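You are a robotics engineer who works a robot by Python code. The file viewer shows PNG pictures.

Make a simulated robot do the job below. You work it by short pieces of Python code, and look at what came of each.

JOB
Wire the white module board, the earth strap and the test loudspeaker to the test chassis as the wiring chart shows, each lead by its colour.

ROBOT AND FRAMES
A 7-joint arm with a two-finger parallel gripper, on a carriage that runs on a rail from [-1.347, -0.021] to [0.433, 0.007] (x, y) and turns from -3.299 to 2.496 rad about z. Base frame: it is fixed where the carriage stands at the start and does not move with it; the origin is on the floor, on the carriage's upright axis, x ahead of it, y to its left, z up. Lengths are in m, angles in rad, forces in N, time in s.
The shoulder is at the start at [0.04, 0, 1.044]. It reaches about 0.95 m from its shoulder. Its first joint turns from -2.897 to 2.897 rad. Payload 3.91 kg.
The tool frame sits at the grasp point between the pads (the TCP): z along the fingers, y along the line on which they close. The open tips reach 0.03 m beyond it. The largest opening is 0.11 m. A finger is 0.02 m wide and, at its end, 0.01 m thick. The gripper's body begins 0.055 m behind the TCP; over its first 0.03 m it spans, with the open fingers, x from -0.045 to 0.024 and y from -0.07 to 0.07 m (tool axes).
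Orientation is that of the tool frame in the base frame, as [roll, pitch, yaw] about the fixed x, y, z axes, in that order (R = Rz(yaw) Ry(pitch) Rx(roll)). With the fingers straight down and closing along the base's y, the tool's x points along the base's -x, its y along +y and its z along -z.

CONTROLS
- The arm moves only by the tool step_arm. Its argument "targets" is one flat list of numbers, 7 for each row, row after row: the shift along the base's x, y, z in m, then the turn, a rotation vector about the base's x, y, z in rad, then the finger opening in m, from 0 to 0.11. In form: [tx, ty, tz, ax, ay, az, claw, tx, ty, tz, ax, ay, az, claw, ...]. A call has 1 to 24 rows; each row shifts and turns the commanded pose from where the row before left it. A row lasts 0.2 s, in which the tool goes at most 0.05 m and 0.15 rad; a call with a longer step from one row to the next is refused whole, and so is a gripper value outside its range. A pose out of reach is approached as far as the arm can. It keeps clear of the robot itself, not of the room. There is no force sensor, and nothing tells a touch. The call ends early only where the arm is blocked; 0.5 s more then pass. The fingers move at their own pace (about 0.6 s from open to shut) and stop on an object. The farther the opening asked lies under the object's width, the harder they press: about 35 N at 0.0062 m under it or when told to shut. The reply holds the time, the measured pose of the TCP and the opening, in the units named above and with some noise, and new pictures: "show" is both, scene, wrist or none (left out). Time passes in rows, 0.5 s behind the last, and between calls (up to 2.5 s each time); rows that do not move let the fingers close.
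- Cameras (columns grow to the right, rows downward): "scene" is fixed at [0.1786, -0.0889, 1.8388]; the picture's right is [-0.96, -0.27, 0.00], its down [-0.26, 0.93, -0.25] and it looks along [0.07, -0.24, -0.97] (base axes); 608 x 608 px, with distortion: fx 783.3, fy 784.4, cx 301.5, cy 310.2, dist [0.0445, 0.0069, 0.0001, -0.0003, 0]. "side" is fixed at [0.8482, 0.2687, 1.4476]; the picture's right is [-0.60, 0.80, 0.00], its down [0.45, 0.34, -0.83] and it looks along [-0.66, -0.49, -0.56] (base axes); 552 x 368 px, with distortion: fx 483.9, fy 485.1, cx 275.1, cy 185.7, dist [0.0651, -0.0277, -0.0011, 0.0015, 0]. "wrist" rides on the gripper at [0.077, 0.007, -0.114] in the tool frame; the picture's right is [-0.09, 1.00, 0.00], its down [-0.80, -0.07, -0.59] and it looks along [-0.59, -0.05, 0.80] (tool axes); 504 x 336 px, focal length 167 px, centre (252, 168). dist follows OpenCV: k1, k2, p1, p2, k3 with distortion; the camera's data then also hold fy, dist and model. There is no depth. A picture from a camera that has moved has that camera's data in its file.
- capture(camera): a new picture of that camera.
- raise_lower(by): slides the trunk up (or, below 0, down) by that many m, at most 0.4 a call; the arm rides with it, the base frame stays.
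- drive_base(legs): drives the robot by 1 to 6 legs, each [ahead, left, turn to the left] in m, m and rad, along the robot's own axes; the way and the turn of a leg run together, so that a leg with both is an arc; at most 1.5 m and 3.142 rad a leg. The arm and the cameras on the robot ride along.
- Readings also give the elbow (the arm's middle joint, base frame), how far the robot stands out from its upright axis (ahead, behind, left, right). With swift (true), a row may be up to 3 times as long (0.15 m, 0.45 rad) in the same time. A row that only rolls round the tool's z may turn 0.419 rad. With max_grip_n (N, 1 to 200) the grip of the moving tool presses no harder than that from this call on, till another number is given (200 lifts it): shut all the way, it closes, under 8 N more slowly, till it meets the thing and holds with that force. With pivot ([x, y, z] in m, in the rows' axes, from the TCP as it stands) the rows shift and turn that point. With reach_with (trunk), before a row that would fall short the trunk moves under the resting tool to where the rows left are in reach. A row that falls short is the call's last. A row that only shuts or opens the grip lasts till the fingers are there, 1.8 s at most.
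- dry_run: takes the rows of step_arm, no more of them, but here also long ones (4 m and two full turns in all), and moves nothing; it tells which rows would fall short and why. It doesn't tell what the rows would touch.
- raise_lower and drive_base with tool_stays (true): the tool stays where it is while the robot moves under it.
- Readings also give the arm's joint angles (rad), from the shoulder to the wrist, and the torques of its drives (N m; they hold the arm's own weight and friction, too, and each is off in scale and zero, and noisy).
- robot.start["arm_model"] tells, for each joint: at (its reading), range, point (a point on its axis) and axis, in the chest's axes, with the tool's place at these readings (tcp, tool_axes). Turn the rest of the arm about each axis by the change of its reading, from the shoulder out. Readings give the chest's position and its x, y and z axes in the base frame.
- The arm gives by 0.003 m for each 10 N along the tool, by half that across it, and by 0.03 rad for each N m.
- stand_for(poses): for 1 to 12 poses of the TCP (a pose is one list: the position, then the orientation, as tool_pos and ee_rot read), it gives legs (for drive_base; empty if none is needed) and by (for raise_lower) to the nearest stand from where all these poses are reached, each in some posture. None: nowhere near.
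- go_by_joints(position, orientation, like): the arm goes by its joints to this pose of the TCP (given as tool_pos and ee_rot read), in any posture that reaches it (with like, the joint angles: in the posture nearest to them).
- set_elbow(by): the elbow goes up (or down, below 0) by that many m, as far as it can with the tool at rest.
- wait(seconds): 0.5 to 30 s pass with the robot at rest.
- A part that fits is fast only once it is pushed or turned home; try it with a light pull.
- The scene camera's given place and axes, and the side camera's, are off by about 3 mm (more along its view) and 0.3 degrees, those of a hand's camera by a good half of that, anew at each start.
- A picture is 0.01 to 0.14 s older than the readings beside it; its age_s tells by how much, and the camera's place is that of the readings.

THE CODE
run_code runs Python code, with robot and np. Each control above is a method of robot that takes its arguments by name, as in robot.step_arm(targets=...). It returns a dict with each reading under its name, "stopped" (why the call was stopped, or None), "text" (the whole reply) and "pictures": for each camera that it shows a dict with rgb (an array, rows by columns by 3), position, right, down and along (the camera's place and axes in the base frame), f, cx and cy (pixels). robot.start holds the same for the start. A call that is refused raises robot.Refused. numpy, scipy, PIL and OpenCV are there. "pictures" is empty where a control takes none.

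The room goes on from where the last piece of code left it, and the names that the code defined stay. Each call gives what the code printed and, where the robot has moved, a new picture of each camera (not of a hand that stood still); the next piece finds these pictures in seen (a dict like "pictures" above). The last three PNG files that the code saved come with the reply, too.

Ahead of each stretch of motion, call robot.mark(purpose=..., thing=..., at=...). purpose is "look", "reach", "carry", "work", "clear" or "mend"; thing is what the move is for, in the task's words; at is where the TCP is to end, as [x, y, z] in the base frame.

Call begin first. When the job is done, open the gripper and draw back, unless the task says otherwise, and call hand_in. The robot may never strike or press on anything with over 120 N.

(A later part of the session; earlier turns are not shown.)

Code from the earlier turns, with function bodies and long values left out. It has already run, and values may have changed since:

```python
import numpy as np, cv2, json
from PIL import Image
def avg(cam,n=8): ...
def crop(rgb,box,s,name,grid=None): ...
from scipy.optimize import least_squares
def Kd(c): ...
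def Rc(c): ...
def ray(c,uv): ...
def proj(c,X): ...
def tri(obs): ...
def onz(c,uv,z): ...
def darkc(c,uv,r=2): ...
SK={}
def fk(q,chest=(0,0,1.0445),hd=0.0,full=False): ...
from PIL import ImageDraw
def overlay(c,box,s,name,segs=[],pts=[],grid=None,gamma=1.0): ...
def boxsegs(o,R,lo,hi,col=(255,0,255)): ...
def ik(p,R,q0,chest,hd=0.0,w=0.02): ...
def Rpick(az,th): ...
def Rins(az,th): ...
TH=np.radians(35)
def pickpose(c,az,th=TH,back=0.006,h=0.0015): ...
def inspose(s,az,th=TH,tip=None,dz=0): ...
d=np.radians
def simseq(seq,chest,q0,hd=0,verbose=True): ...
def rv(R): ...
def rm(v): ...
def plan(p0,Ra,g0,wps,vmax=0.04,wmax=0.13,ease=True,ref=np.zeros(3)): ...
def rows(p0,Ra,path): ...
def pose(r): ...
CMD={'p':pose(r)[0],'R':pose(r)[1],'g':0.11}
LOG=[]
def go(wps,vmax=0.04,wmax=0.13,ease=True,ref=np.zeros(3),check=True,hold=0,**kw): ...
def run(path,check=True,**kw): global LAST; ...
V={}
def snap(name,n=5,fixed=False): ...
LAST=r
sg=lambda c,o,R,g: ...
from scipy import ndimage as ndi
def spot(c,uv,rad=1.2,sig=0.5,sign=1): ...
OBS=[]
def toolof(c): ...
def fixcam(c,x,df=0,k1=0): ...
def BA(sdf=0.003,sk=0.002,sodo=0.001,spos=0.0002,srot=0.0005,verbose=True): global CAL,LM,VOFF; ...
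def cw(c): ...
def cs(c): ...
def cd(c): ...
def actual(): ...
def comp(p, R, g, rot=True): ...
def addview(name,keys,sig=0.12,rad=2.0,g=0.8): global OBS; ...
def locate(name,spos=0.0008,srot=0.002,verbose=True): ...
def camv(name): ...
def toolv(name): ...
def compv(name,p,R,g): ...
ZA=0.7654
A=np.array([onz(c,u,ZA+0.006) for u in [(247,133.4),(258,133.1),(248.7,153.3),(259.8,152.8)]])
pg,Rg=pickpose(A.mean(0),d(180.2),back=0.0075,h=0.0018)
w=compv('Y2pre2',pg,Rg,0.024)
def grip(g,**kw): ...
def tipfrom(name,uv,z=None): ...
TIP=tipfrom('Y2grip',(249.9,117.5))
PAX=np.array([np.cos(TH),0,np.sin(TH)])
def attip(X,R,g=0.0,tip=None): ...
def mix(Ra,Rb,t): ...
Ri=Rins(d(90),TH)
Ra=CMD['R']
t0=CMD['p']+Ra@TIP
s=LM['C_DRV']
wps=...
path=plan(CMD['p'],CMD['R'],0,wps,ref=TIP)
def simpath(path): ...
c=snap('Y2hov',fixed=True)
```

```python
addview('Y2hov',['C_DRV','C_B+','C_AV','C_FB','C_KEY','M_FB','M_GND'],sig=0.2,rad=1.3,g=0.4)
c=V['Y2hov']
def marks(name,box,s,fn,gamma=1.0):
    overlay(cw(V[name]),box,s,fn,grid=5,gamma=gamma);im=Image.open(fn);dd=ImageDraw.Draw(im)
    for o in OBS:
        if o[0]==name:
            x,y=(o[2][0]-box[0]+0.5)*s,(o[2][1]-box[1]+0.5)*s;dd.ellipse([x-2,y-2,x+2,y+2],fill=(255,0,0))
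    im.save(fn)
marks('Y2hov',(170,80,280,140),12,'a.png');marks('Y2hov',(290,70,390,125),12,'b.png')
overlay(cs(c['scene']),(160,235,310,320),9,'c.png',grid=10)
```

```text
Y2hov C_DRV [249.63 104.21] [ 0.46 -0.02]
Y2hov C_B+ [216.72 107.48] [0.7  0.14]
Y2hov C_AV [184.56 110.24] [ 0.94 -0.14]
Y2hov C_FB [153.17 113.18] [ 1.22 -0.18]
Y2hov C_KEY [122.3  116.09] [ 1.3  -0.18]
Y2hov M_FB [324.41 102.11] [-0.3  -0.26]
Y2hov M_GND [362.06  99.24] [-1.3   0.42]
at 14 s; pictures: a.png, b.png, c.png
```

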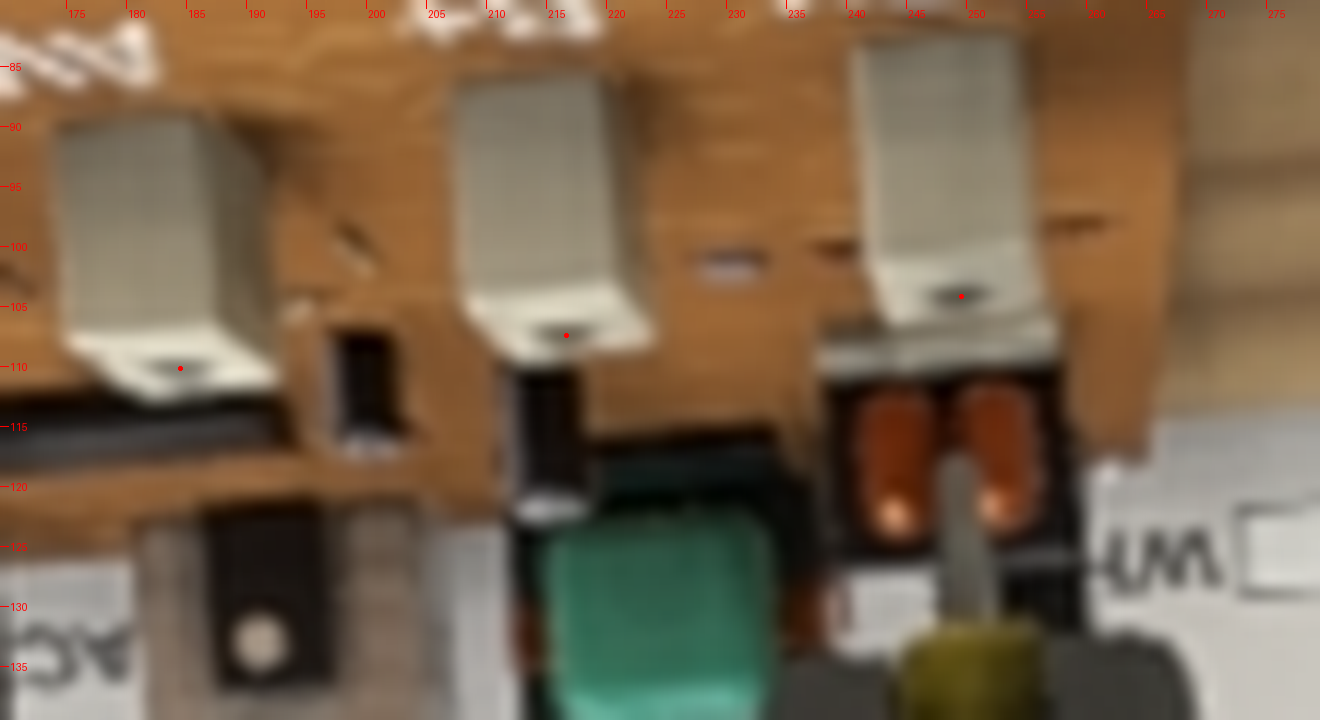

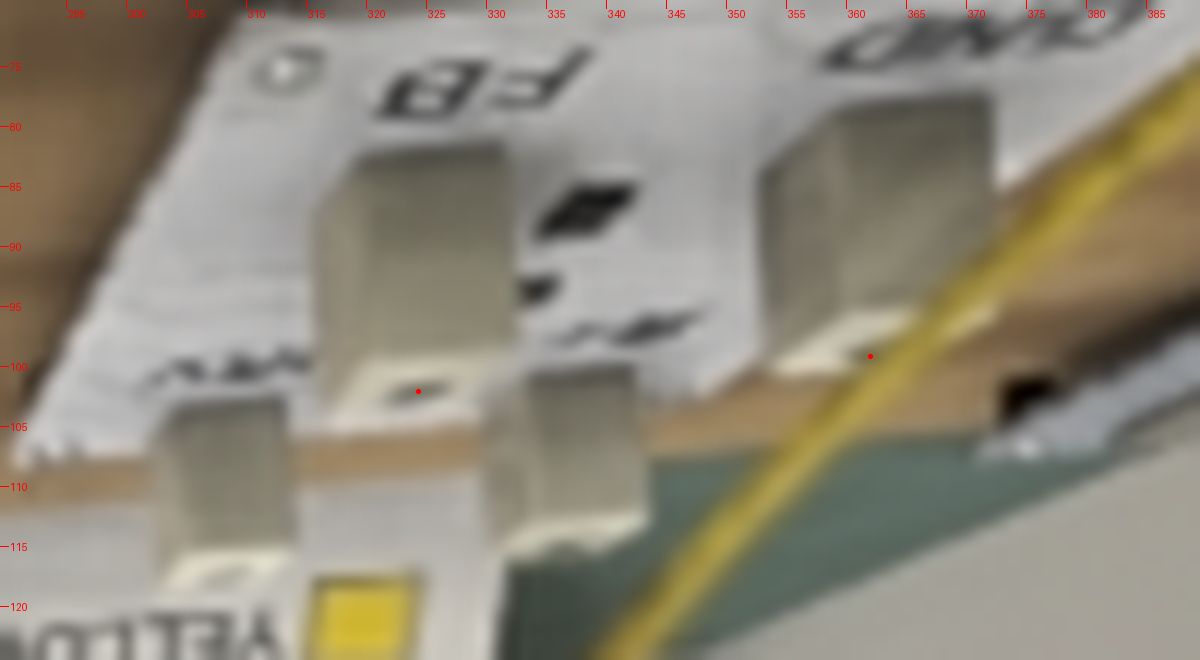

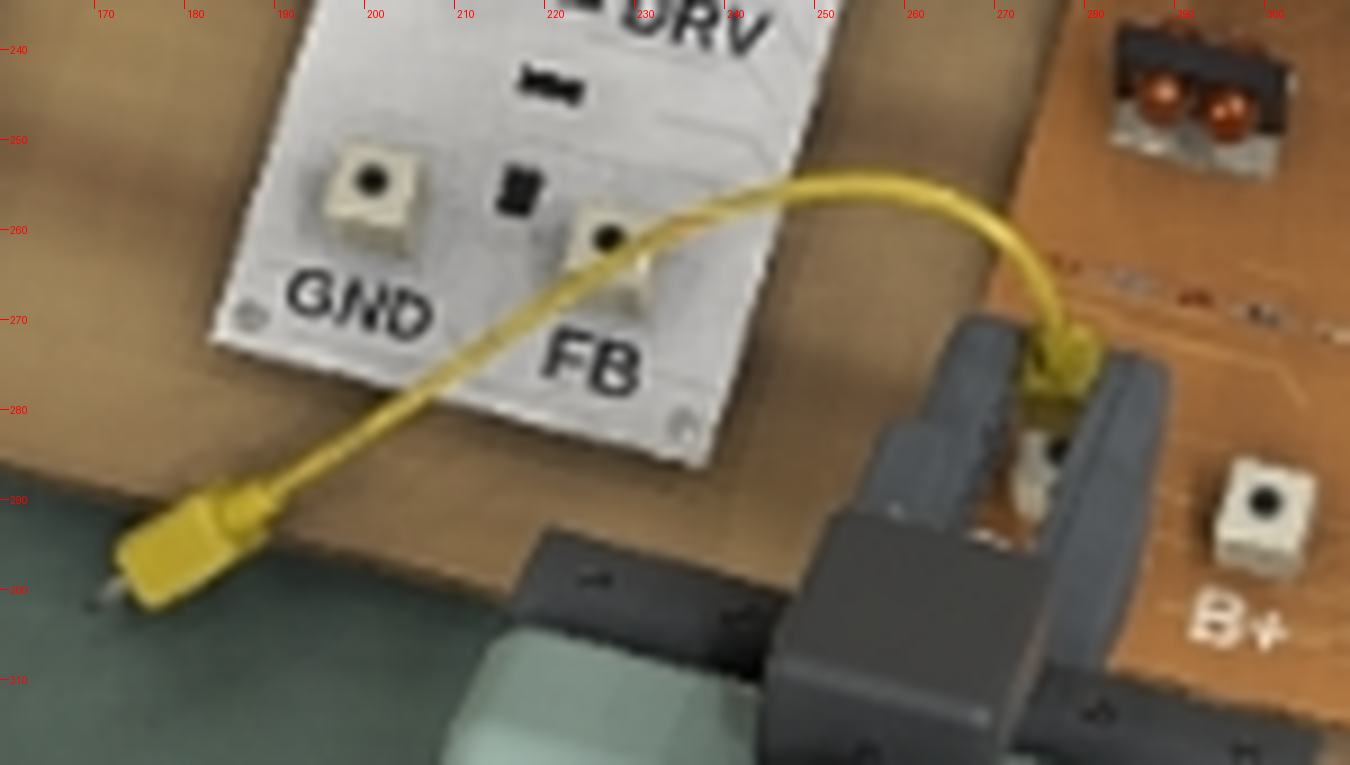

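```python
OBS=[o for o in OBS if not(o[0]=='Y2hov' and o[1]=='M_GND')]
OBS.append(('Y2hov','M_DRV',np.array([308.4,117.4]),0.4))
OBS=[o for o in OBS if o[0]!='Y2grip']
OBS.append(('Y2down','Y2tip',np.array([249.0,117.2]),0.4))
D=BA(spos=0.0007,srot=0.002,sodo=0.002)
addview('Y2grip',['C_DRV','C_B+','C_AV','C_FB']);locate('Y2grip')
ZA=np.mean([LM[k][2] for k in LM if k.endswith('tip')]);print('ZA',ZA,LM['C_DRV'][2]-ZA)
TIP=tipfrom('Y2grip',(249.7,117.4));p,R=toolv('Y2hov');print(TIP,'tip-socket mm',((p+R@TIP-LM['C_DRV'])*1e3).round(2),'axis',(R@PAX).round(4),proj(camv('Y2hov'),p+R@TIP))
print(D['Y2hov'].round(2))
def plugsegs(tip,ax,n):
    y=np.cross(n,ax);R=np.c_[ax,y,np.cross(ax,y)]
    return boxsegs(tip,R,(-0.035,-0.006,-0.006),(-0.013,0.006,0.006))+[(tip,tip-0.045*ax,(0,255,255))]
overlay(cs(V['Y2hov']['scene']),(260,260,310,300),20,'a.png',plugsegs(p+R@TIP,R@PAX,np.cross(R@PAX,R[:,1]))+sg(0,p,R,0.011),pts=[LM['C_DRV'],LM['C_B+']],grid=5)
```

```text
cost 17.7 n 230 104
scene [ 0.5 -0.7  3.4 -2.2 -1.9 -0.2] side [ 0.3  1.2 -3.4  3.3 -1.   1. ]
wrist [ 0.06  0.45  0.27 -0.03 -2.61 -0.51  1.6  -0.01] sd [0.4  0.41 0.72 2.05 1.96 1.47 2.72 1.31]
Y2down rms 0.18 max 0.54 [ 0.3  0.1  0.4 -0.1 -0.4 -0.4]
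Y2hov rms 0.09 max 0.21 [-0.2  0.4 -0.5  0.6  0.  -0.2]
Y2pre rms 0.13 max 0.34 [-0.2  0.4 -0.1  0.4  0.5 -0.2]
Y2pre2 rms 0.07 max 0.23 [-0.5 -0.6  0.2 -0.2  0.4 -0.5]
drive rms 0.21 max 0.62 [-0.1  0.3 -0.  -0.4 -0.6  2.1]
start rms 0.04 max 0.06 [ 0.1  0.1  0.5  0.9 -1.1 -0.2]
scene rms 0.08 max 0.23 
side rms 0.14 max 0.39 
fing rms 0.32 max 0.77 
C_AV [ 0.2247 -0.3752  0.7986] [0.5 0.6 0.7]
C_B+ [ 0.2569 -0.3748  0.7986] [0.5 0.6 0.7]
C_DRV [ 0.2891 -0.3745  0.7986] [0.4 0.6 0.7]
C_FB [ 0.1925 -0.3757  0.7985] [0.6 0.6 0.7]
C_KEY [ 0.1603 -0.3761  0.7985] [0.7 0.6 0.7]
C_SPK [ 0.1281 -0.3765  0.7985] [0.7 0.6 0.7]
E_GND [ 0.495  -0.3888  0.7986] [0.8 0.8 0.7]
K1tip [ 0.5325 -0.2443  0.7655] [1.1 1.  1.2]
M_B+ [ 0.4044 -0.4462  0.7985] [0.6 0.8 0.7]
M_DRV [ 0.3662 -0.4469  0.7986] [0.6 0.8 0.7]
M_FB [ 0.3654 -0.3885  0.7985] [0.5 0.7 0.7]
M_GND [ 0.4035 -0.388   0.7986] [0.6 0.7 0.7]
S_SPK [ 0.0495 -0.3895  0.7986] [1.  0.8 0.7]
W1tip [ 0.1945 -0.3241  0.7654] [0.8 0.7 1.1]
Y1tip [ 0.5383 -0.3041  0.7653] [1.1 1.  1.2]
Y2tip [ 0.2584 -0.3073  0.7654] [0.6 0.6 1.2]
Y2grip C_DRV [165.22 153.43] [-0.8  -0.04]
Y2grip C_B+ [160.86 112.54] [-0.96 -0.12]
Y2grip C_AV [156.65  71.01] [-0.92 -0.24]
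Y2grip C_FB [152.25  28.7 ] [-0.96 -0.56]
Y2grip offset [ 0.4 -0.1  0.4  0.7 -0.5 -0.2] rms px 0.05 4
ZA 0.7654022997924984 0.033179628314031206
[0.01982444 0.00019059 0.044124  ] tip-socket mm [-0.87  0.16 12.65] axis [ 0.0002 -0.0013 -1.    ] [249.69982574 117.40004758]
[[ 0.   -0.05]
 [-0.03 -0.21]
 [-0.05  0.04]
 [-0.08  0.06]
 [ 0.07  0.05]
 [ 0.08  0.11]
 [-0.06  0.16]]
at 14 s; pictures: a.png
```

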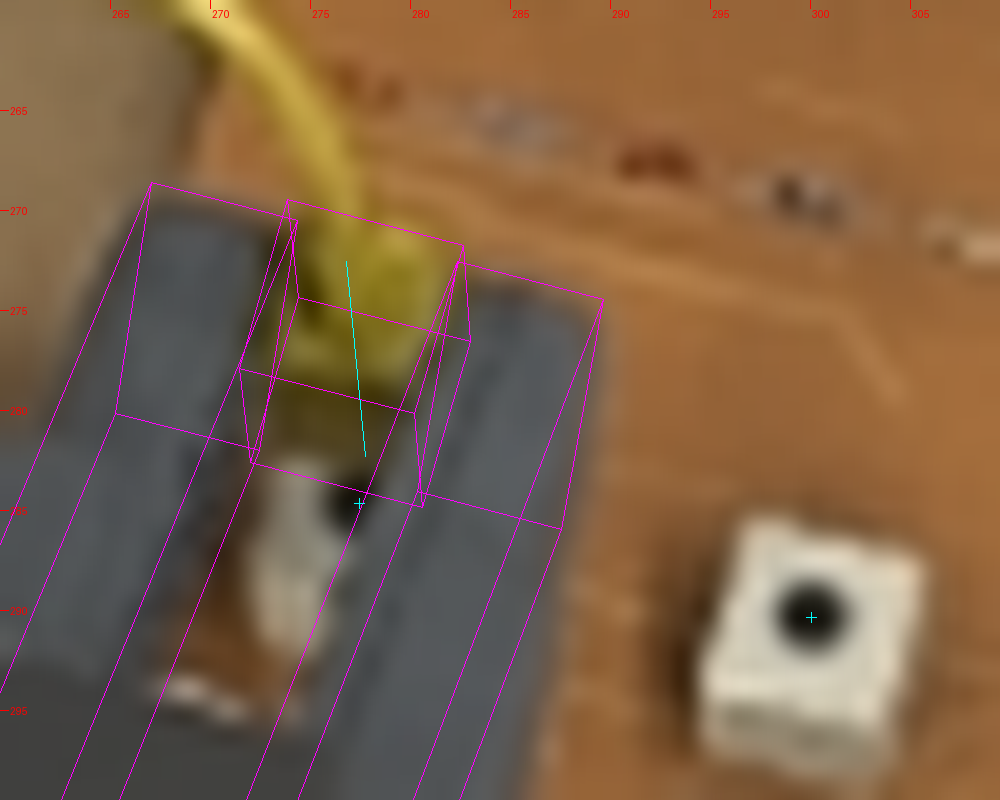

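```python
def shift(dp,g=None,n=1,hold=0,**kw):
    g=CMD['g'] if g is None else g;p0=CMD['p'].copy();dp=np.array(dp,float)
    path=[(p0+dp*(i+1)/n,CMD['R'].copy(),g) for i in range(n)];path+=[path[-1]]*hold
    return run(path,check=False,**kw)
def tiperr(name,k):
    p,R=toolv(name);e=p+R@TIP-LM[k];print(name,'tip-socket mm',(e*1e3).round(2),'axis',(R@PAX).round(4));return e
e=tiperr('Y2hov','C_DRV')
robot.mark(purpose='work',thing='yellow plug into chassis DRV',at=[float(x) for x in CMD['p']-e+[0,0,-0.013]])
r=shift(-e+[0,0.0002,0.002],n=2)
c=snap('Y2near',fixed=True);addview('Y2near',['C_DRV','C_B+','C_AV','C_FB','C_KEY','M_FB'],sig=0.2,rad=1.5,g=0.4)
marks('Y2near',(170,85,280,145),12,'a.png');locate('Y2near');e=tiperr('Y2near','C_DRV')
```

```text
Y2hov tip-socket mm [-0.87  0.16 12.65] axis [ 0.0002 -0.0013 -1.    ]
t 14.3 rows 2 tcp [ 0.2887 -0.3482  0.8428] err mm [-0.6  0.8 -0.5] rot err [-0.0011 -0.0015  0.0063] g 0.011 stopped None
  q [-0.426, 1.276, -1.096, 1.906, 0.321, 0.182, 1.208] tau [1.06, -20.32, -8.51, -2.67, -0.1, -0.2, -0.02] elbow [0.1854, 0.1179, 1.1366] chest [-0.2012, -0.0042, 1.0439]
Y2near cam in tool [ 0.0763  0.0066 -0.1134] [ 0.0029 -0.0024  0.0008]
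Y2near C_DRV [251.13 115.1 ] [1.5  0.86]
Y2near C_B+ [217.96 118.31] [1.14 1.06]
Y2near C_AV [186.25 121.14] [1.5  0.98]
Y2near C_FB [154.94 124.21] [1.5  1.18]
Y2near C_KEY [123.53 127.1 ] [0.7  1.26]
Y2near M_FB [324.24 113.12] [0.02 1.5 ]
Y2near offset [-1.4 -0.6 -0.8 -1.6 -2.8 -0.3] rms px 0.32 6
Y2near tip-socket mm [-1.01  1.37  2.18] axis [ 0.0013 -0.0012 -1.    ]
at 15 s; pictures: scene, wrist, side, a.png
```

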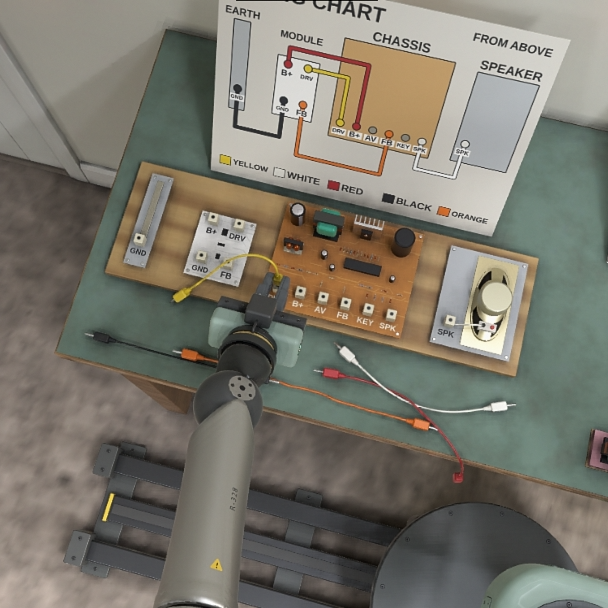

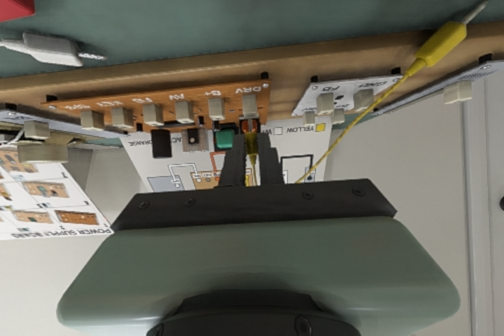

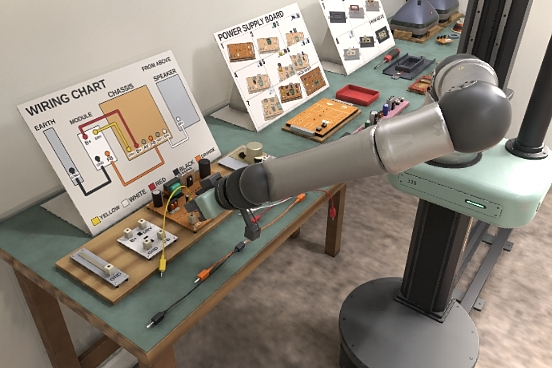

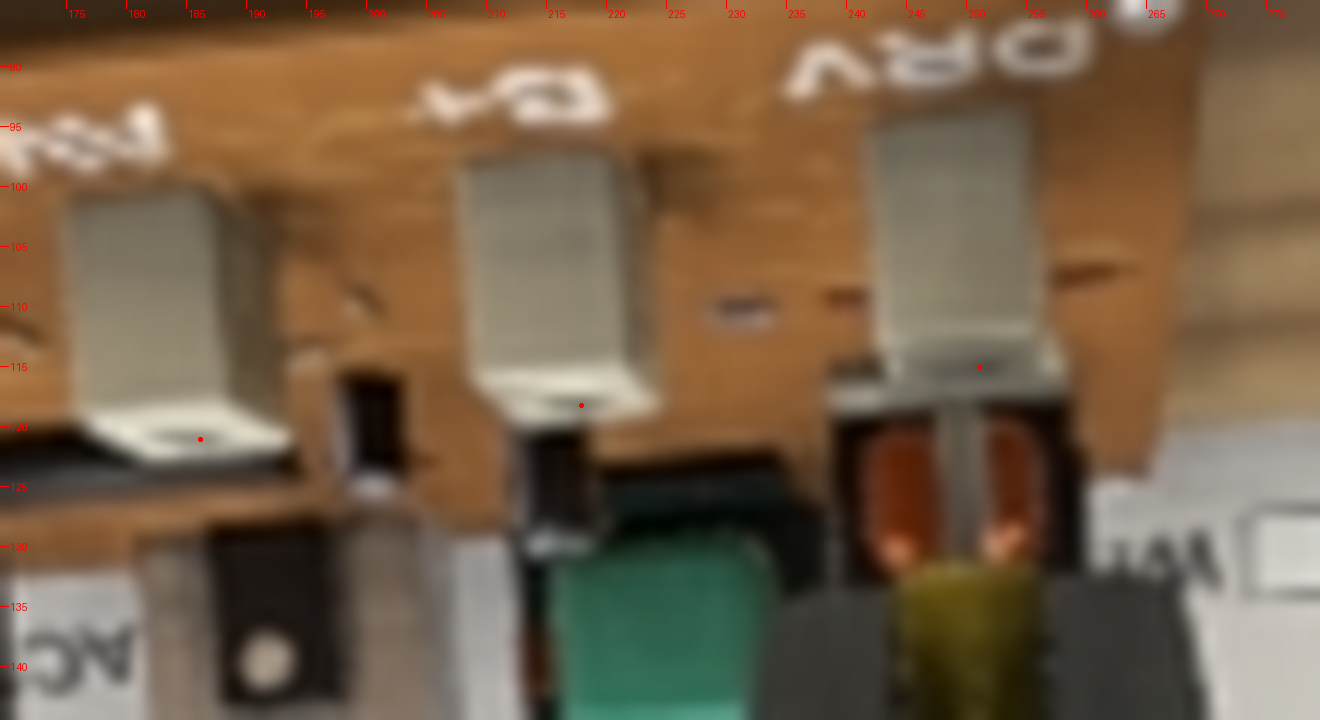

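```python
SW=0.0130;SH=0.016
def boardR():
    v=LM['C_DRV']-LM['C_SPK'];return rm([0,0,np.arctan2(v[1],v[0])])
def box_edges(o,R,lo,hi,cam):
    # visible edges (a,b) of a box, with flag silhouette
    import itertools
    lo=np.array(lo);hi=np.array(hi);e=R.T@(cam-o);out=[]
    for ax in range(3):
        a1,a2=[i for i in range(3) if i!=ax]
        for s1,s2 in itertools.product([0,1],repeat=2):
            v1=e[a1]>hi[a1] if s1 else e[a1]<lo[a1];v2=e[a2]>hi[a2] if s2 else e[a2]<lo[a2]
            if v1 or v2:
                A=np.zeros(3);A[a1]=[lo,hi][s1][a1];A[a2]=[lo,hi][s2][a2];B=A.copy();A[ax]=lo[ax];B[ax]=hi[ax]
                out.append((A,B,v1!=v2,ax))
    return out
def edge_search(img,u,nrm,tan,rng=2.0,wid=0.8):
    s=np.arange(-rng-1,rng+1.001,0.125);prof=0
    for t in (-wid,0,wid):
        P_=u+np.outer(s,nrm)+t*tan
        prof=prof+np.stack([ndi.map_coordinates(img[...,k],[P_[:,1],P_[:,0]],order=3,prefilter=False,mode='nearest') for k in range(3)],1)/3
    g=np.linalg.norm(prof[8:]-prof[:-8],axis=1);sm=s[4:-4];m=np.abs(sm)<=rng
    i=np.argmax(g*m*np.exp(-0.5*(sm/(1.5*rng))**2))
    if abs(sm[i])>=rng-0.1 or g[i]<8: return None
    w=np.clip(g-0.7*g[i],0,None)*(np.abs(sm-sm[i])<=1.0)
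    return (w*sm).sum()/w.sum(),g[i]
def spl(c):
    if 'spl' not in c: c['spl']=np.stack([ndi.spline_filter(c['flt'][...,k],3) for k in range(3)],2)
    return c['spl']
def edgefit(name,keys,free_dims=False,iters=3,fn=None,box=None,s=8,spos=0.0008,srot=0.002,holes=False):
    global SW,SH
    img=spl(V[name]);x=np.r_[VOFF.get(name,np.zeros(6)),0,0];Rb=boardR();H,W=img.shape[:2]
    for it in range(iters):
        cam=fixcam(V[name],CAL[12:18]+x[:6],CAL[18],CAL[19]);M=[];w=SW+x[6];h=SH+x[7]
        for k in keys:
            for A,B,sil,ax in box_edges(LM[k],Rb,(-w/2,-w/2,-h),(w/2,w/2,0),cam['position']):
                if not sil: continue
                ua,ub=proj(cam,LM[k]+Rb@A),proj(cam,LM[k]+Rb@B);Lp=np.linalg.norm(ub-ua)
                if Lp<7: continue
                tan=(ub-ua)/Lp;nrm=np.array([-tan[1],tan[0]])
                for t in np.linspace(2.5/Lp,1-2.5/Lp,max(2,int(Lp/2.5))):
                    Xl=A+(B-A)*t;u=proj(cam,LM[k]+Rb@Xl)
                    if not(4<u[0]<W-4 and 4<u[1]<H-4): continue
                    e=edge_search(img,u,nrm,tan,2.2 if it==0 else 1.3)
                    if e: M.append((LM[k],Xl/np.array([w,w,h]),u+e[0]*nrm,nrm,e[1]))
        O=np.array([m[0] for m in M]);Xl=np.array([m[1] for m in M]);U=np.array([m[2] for m in M]);N=np.array([m[3] for m in M]);wt=np.clip(np.array([m[4] for m in M])/25,0.3,1)
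        oo=[o for o in OBS if o[0]==name and o[1] in SK] if holes else []
        def f(x):
            cam=fixcam(V[name],CAL[12:18]+x[:6],CAL[18],CAL[19]);X=O+(Xl*np.array([SW+x[6],SW+x[6],SH+x[7]]))@Rb.T
            r=[((proj(cam,X)-U)*N).sum(1)*wt/0.3,x[:3]/spos,x[3:6]/srot,x[6:]/np.array([0.003,0.003] if free_dims else [0.0002,0.0004])]
            r+=[(proj(cam,LM[o[1]])-o[2])/o[3] for o in oo]
            return np.concatenate(r)
        so=least_squares(f,x,x_scale=0.001,loss='cauchy',f_scale=1.5);x=so.x
    rr=so.fun[:len(M)]*0.3/wt;VOFF[name]=x[:6]
    print(name,'edges',len(M),'med|r|',np.median(np.abs(rr)).round(2),'offset',(x[:6]*1e3).round(1),'dims',((np.array([SW,SH])+x[6:])*1e3).round(2))
    if fn:
        overlay(camv(name),box,s,fn,segs=[(LM[k]+Rb@A,LM[k]+Rb@B) for k in keys for A,B,_,_ in box_edges(LM[k],Rb,(-w/2,-w/2,-h),(w/2,w/2,0),cam['position'])],grid=10)
        im=Image.open(fn);dd=ImageDraw.Draw(im)
        for u in U: X,Y=(u[0]-box[0]+0.5)*s,(u[1]-box[1]+0.5)*s;dd.ellipse([X-1,Y-1,X+1,Y+1],fill=(0,255,0))
        im.save(fn)
    return x
CH=['C_DRV','C_B+','C_AV','C_FB','C_KEY','C_SPK']
for nm in ['Y2pre2','Y2down']:
    old=VOFF[nm].copy();print((old*1e3).round(1));edgefit(nm,CH[:4],True);VOFF[nm]=old
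edgefit('Y2hov',CH+['M_FB'],True,fn='a.png',box=(80,70,345,135),s=6);tiperr('Y2hov','C_DRV')
edgefit('Y2near',CH+['M_FB'],True,fn='b.png',box=(80,80,345,145),s=6);tiperr('Y2near','C_DRV')
```

```text
[-0.5 -0.6  0.2 -0.2  0.4 -0.5]
Y2pre2 edges 98 med|r| 0.11 offset [-0.6 -0.4 -0.3 -0.6  0.5 -1.1] dims [12.48 17.46]
[ 0.3  0.1  0.4 -0.1 -0.4 -0.4]
Y2down edges 128 med|r| 0.12 offset [ 0.3  0.3 -0.2  0.1 -0.2 -0.6] dims [12.45 17.59]
Y2hov edges 171 med|r| 0.21 offset [ 0.5  0.7 -0.6  1.7  2.2 -1.3] dims [12.51 16.89]
Y2hov tip-socket mm [-0.57  0.23 13.1 ] axis [ 0.0014 -0.0023 -1.    ]
Y2near edges 164 med|r| 0.2 offset [ 0.2 -0.9  0.2  0.8  2.8  1.7] dims [12.53 16.99]
Y2near tip-socket mm [-0.43  0.24  2.39] axis [-0.0006 -0.0031 -1.    ]
at 15 s; pictures: a.png, b.png
```

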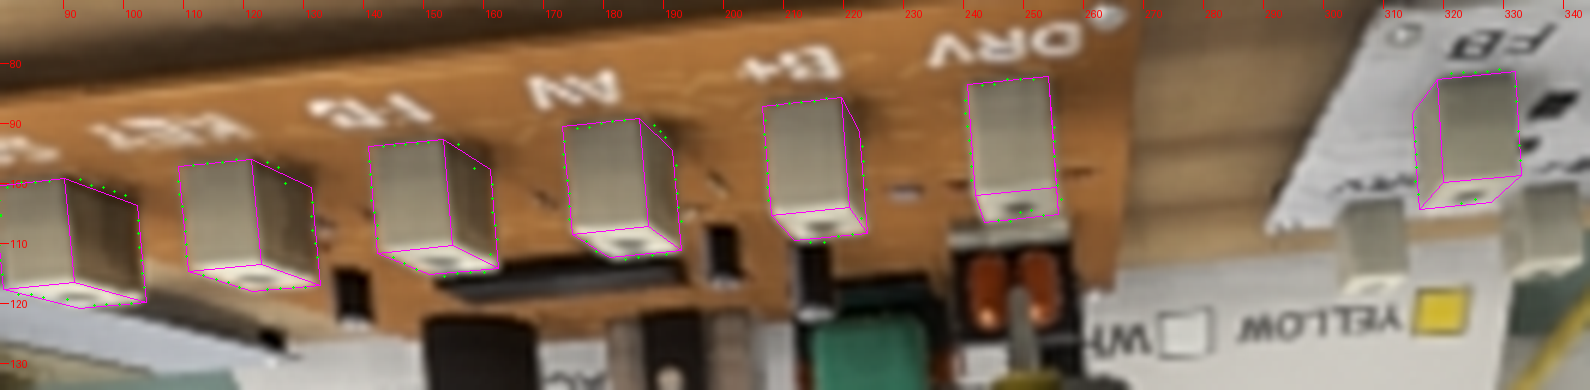

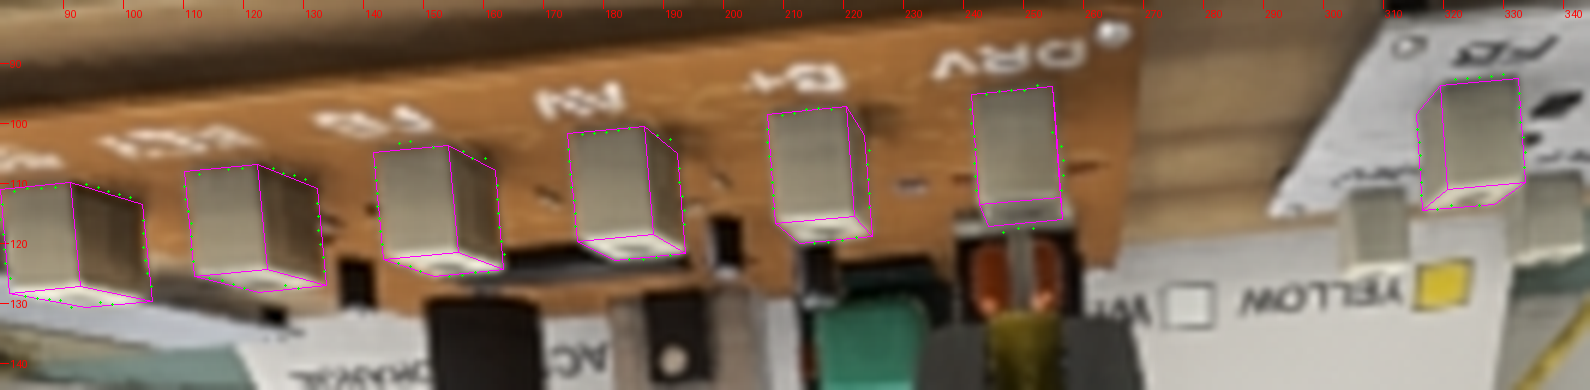

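```python
SW=0.0125;SH=0.0172
r=shift([0.0004,-0.0001,-0.007],n=3)
c=snap('Y2in1');edgefit('Y2in1',CH[1:]+['M_FB']);tiperr('Y2in1','C_DRV')
crop(c['rgb'],(215,95,290,170),12,'a.png',5)
```

```text
t 15.6 rows 3 tcp [ 0.2882 -0.3488  0.8367] err mm [-1.5  0.3  0.4] rot err [-0.0021 -0.0049  0.0062] g 0.011 stopped None
  q [-0.422, 1.288, -1.089, 1.902, 0.328, 0.173, 1.213] tau [2.55, -19.02, -7.66, -0.97, -0.24, 0.36, -0.11] elbow [0.1896, 0.1159, 1.1331] chest [-0.2013, -0.0041, 1.044]
Y2in1 cam in tool [ 0.078   0.0081 -0.1128] [ 0.     -0.002  -0.0022]
Y2in1 edges 133 med|r| 0.15 offset [-0.5  0.7  0.4  1.4  3.9  1.5] dims [12.43 17.71]
Y2in1 tip-socket mm [ 0.28 -0.06 -3.82] axis [ 0.0022 -0.0041 -1.    ]
at 16 s; pictures: scene, wrist, side, a.png
```

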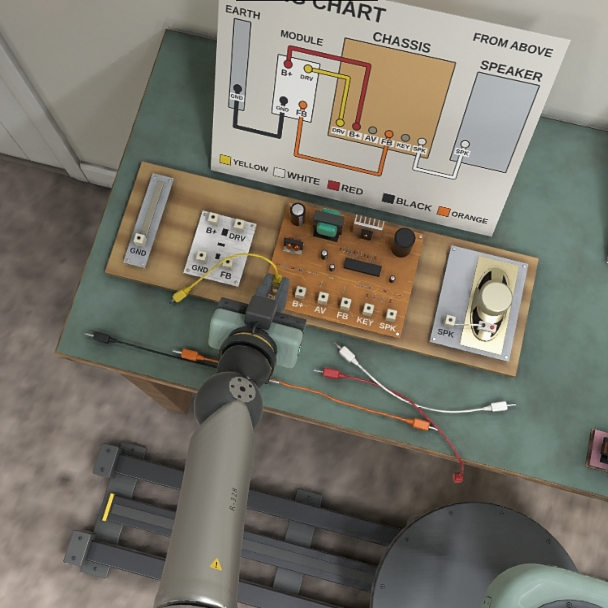

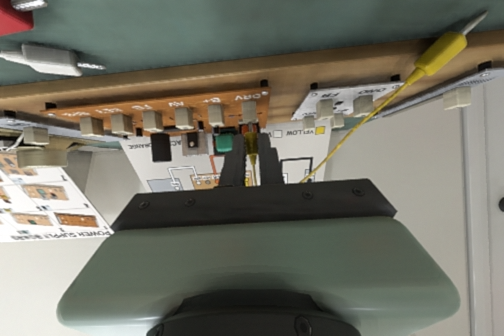

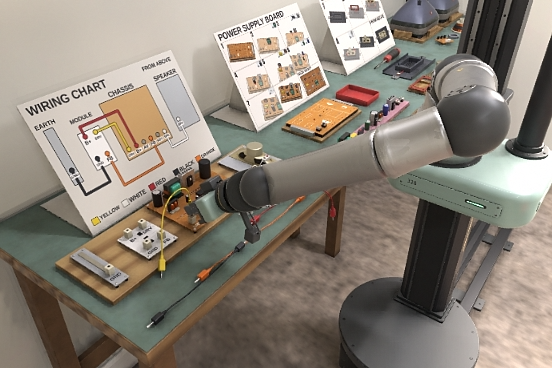

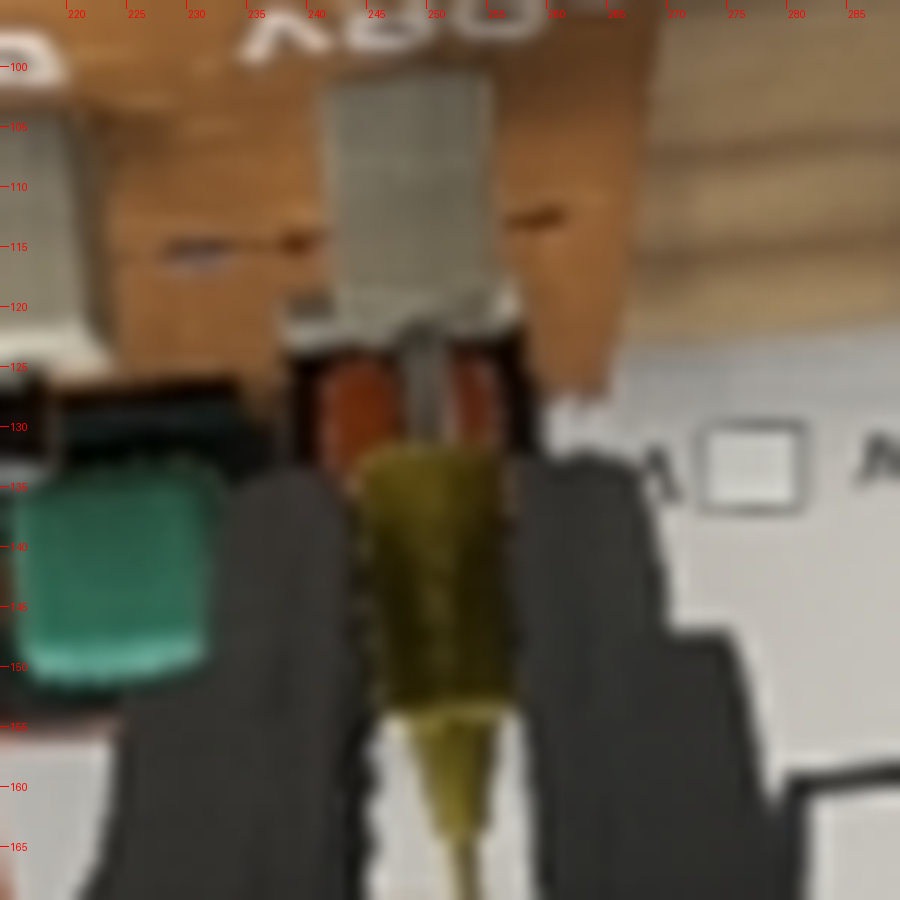

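```python
def force(r,r0):
    q=np.array(r['joint angles']);p,R,ps,ax=fk(q,r['chest position'],0,True);X=p+R@TIP
    J=np.cross(ax,X-ps);dt=np.array(r['joint torques'])-np.array(r0['joint torques']);w=1/np.array([0.3,0.4,0.25,0.25,0.08,0.08,0.05])
    F=np.linalg.lstsq(J*w[:,None],dt*w,rcond=None)[0];print('force on the thing N',F.round(1));return F
REF=LOG[-2][1];force(LAST,REF)
r=shift([0,0,-0.0105],n=4);force(r,REF)
c=snap('Y2in2');edgefit('Y2in2',CH[1:]+['M_FB']);tiperr('Y2in2','C_DRV')
crop(c['rgb'],(215,95,290,170),12,'a.png',5)
```

```text
force on the thing N [-2.2 -1.6 -2.6]
t 16.8 rows 4 tcp [ 0.2886 -0.3487  0.8277] err mm [-1.1  0.4  1.9] rot err [-0.0091 -0.006   0.0049] g 0.011 stopped None
  q [-0.422, 1.312, -1.082, 1.897, 0.337, 0.166, 1.225] tau [2.52, -18.54, -5.02, -0.99, -0.02, 0.93, -0.18] elbow [0.191, 0.1198, 1.125] chest [-0.2014, -0.004, 1.044]
force on the thing N [-2.7 -0.2 -6.8]
Y2in2 cam in tool [ 0.0772  0.007  -0.1135] [ 0.0005  0.0001 -0.0009]
Y2in2 edges 138 med|r| 0.2 offset [0.1 0.5 0.6 0.4 2.6 2.6] dims [12.44 17.74]
Y2in2 tip-socket mm [  0.32  -0.22 -12.25] axis [ 0.0029 -0.008  -1.    ]
at 17 s; pictures: scene, wrist, side, a.png
```

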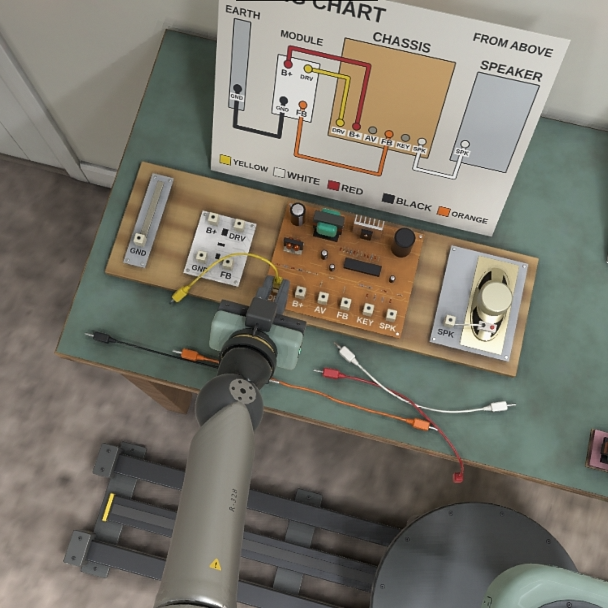

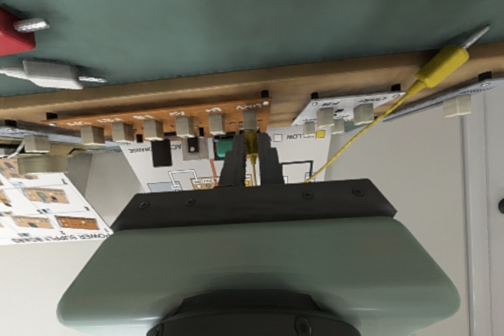

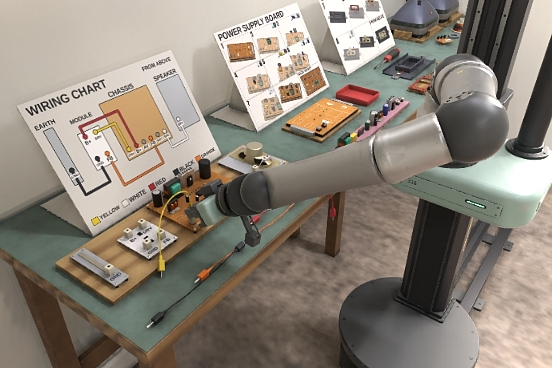

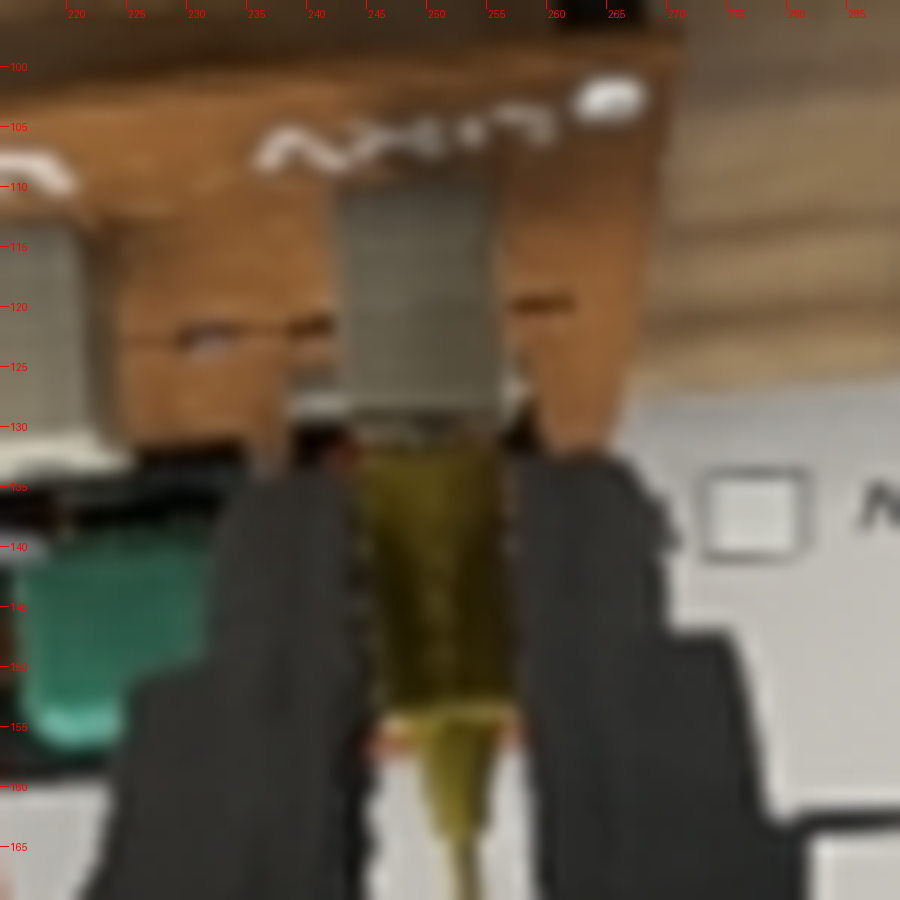

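```python
r=shift([-0.0002,0,-0.0035],n=2);force(r,REF)
c=snap('Y2in3');edgefit('Y2in3',CH[1:]+['M_FB']);tiperr('Y2in3','C_DRV')
crop(c['rgb'],(215,95,290,170),12,'a.png',5)
```

```text
t 17.5 rows 2 tcp [ 0.2887 -0.3476  0.8265] err mm [-0.8  1.5  4.2] rot err [-0.0131 -0.0077  0.0074] g 0.011 stopped None
  q [-0.424, 1.319, -1.082, 1.895, 0.34, 0.162, 1.23] tau [2.33, -16.85, -3.35, -0.62, 0.15, 0.97, -0.13] elbow [0.1886, 0.117, 1.1207] chest [-0.2016, -0.0038, 1.044]
force on the thing N [ -2.2  -1.1 -10.8]
Y2in3 cam in tool [ 0.0774  0.007  -0.1126] [ 0.0021 -0.0016 -0.0005]
Y2in3 edges 143 med|r| 0.26 offset [-0.1  0.   0.8 -0.4  1.5  3.5] dims [12.47 17.94]
Y2in3 tip-socket mm [  0.23  -0.14 -14.28] axis [ 0.0032 -0.013  -0.9999]
at 18 s; pictures: scene, wrist, side, a.png
```

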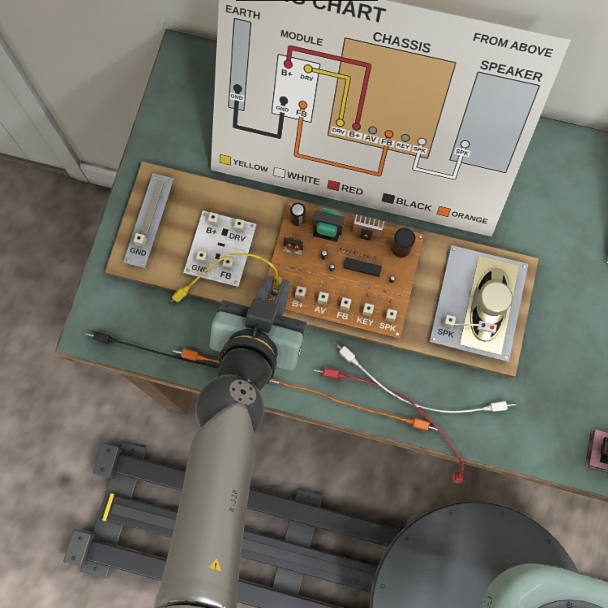

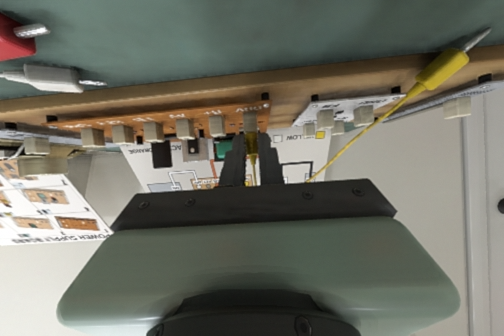

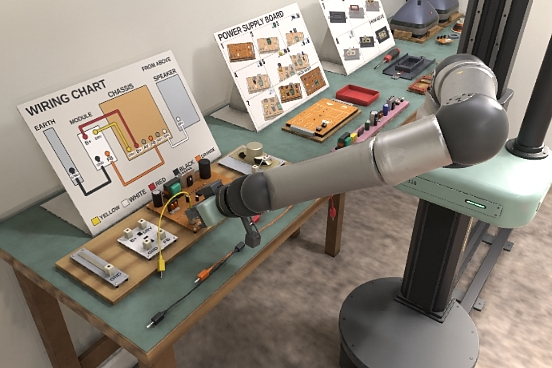

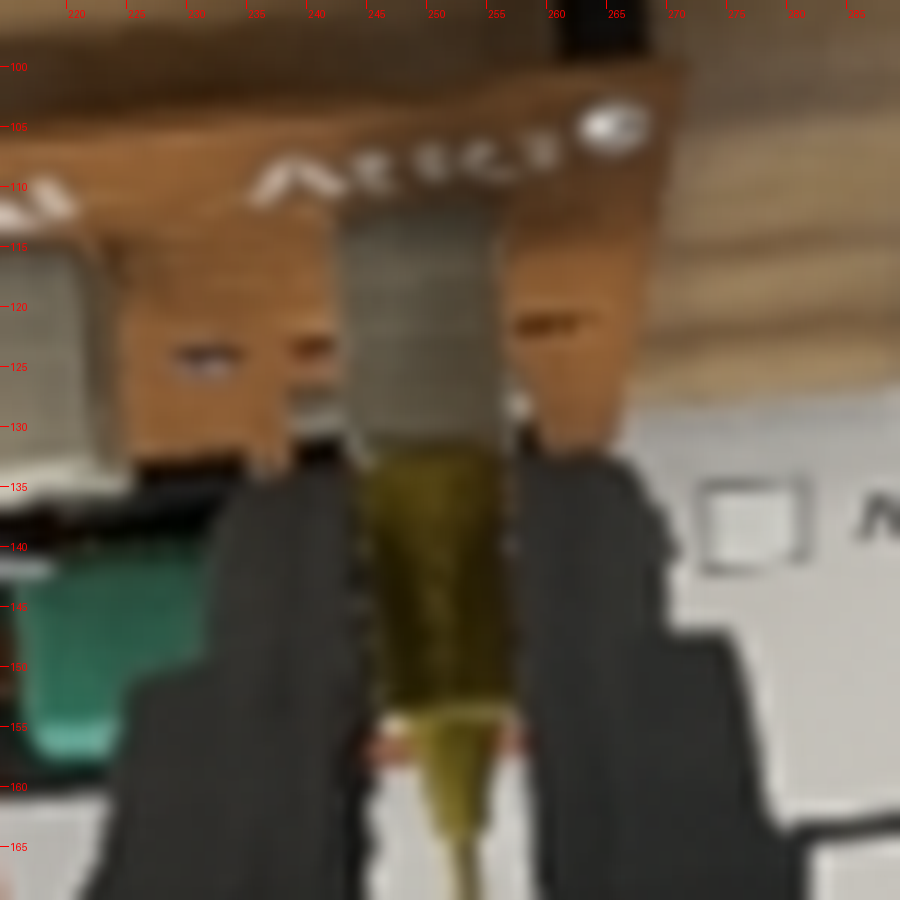

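```python
r=shift([0,0,0.0052],n=2);force(r,REF)
c=snap('Y2pull',fixed=True);edgefit('Y2pull',CH[1:]+['M_FB']);tiperr('Y2pull','C_DRV')
crop(c['rgb'],(215,95,290,170),10,'a.png',5)
crop(c['rgb'],(390,10,504,110),9,'b.png',5)
im1=Image.fromarray(c['scene']['rgb']).crop((155,275,205,320)).resize((700,630),Image.LANCZOS);im2=Image.fromarray(c['side']['rgb']).crop((140,240,190,285)).resize((700,630),Image.LANCZOS)
im=Image.new('RGB',(1400,630));im.paste(im1,(0,0));im.paste(im2,(700,0));im.save('c.png')
```

```text
t 18.1 rows 2 tcp [ 0.2887 -0.3478  0.8266] err mm [-0.8  1.3 -0.9] rot err [-0.0081 -0.0072  0.0085] g 0.011 stopped None
  q [-0.422, 1.312, -1.08, 1.899, 0.339, 0.162, 1.227] tau [1.42, -19.52, -7.43, -0.32, -0.24, 0.68, -0.14] elbow [0.1886, 0.1187, 1.124] chest [-0.2012, -0.0044, 1.0438]
force on the thing N [-3.6  1.8 -0.6]
Y2pull cam in tool [ 0.0759  0.0069 -0.1125] [ 0.0039 -0.0004  0.0002]
Y2pull edges 143 med|r| 0.28 offset [ 0.1 -0.7 -0.1 -1.1  0.8  2.9] dims [12.44 17.9 ]
Y2pull tip-socket mm [  0.24  -0.09 -14.22] axis [ 0.0028 -0.0061 -1.    ]
at 18 s; pictures: scene, wrist, side, a.png, b.png, c.png
```

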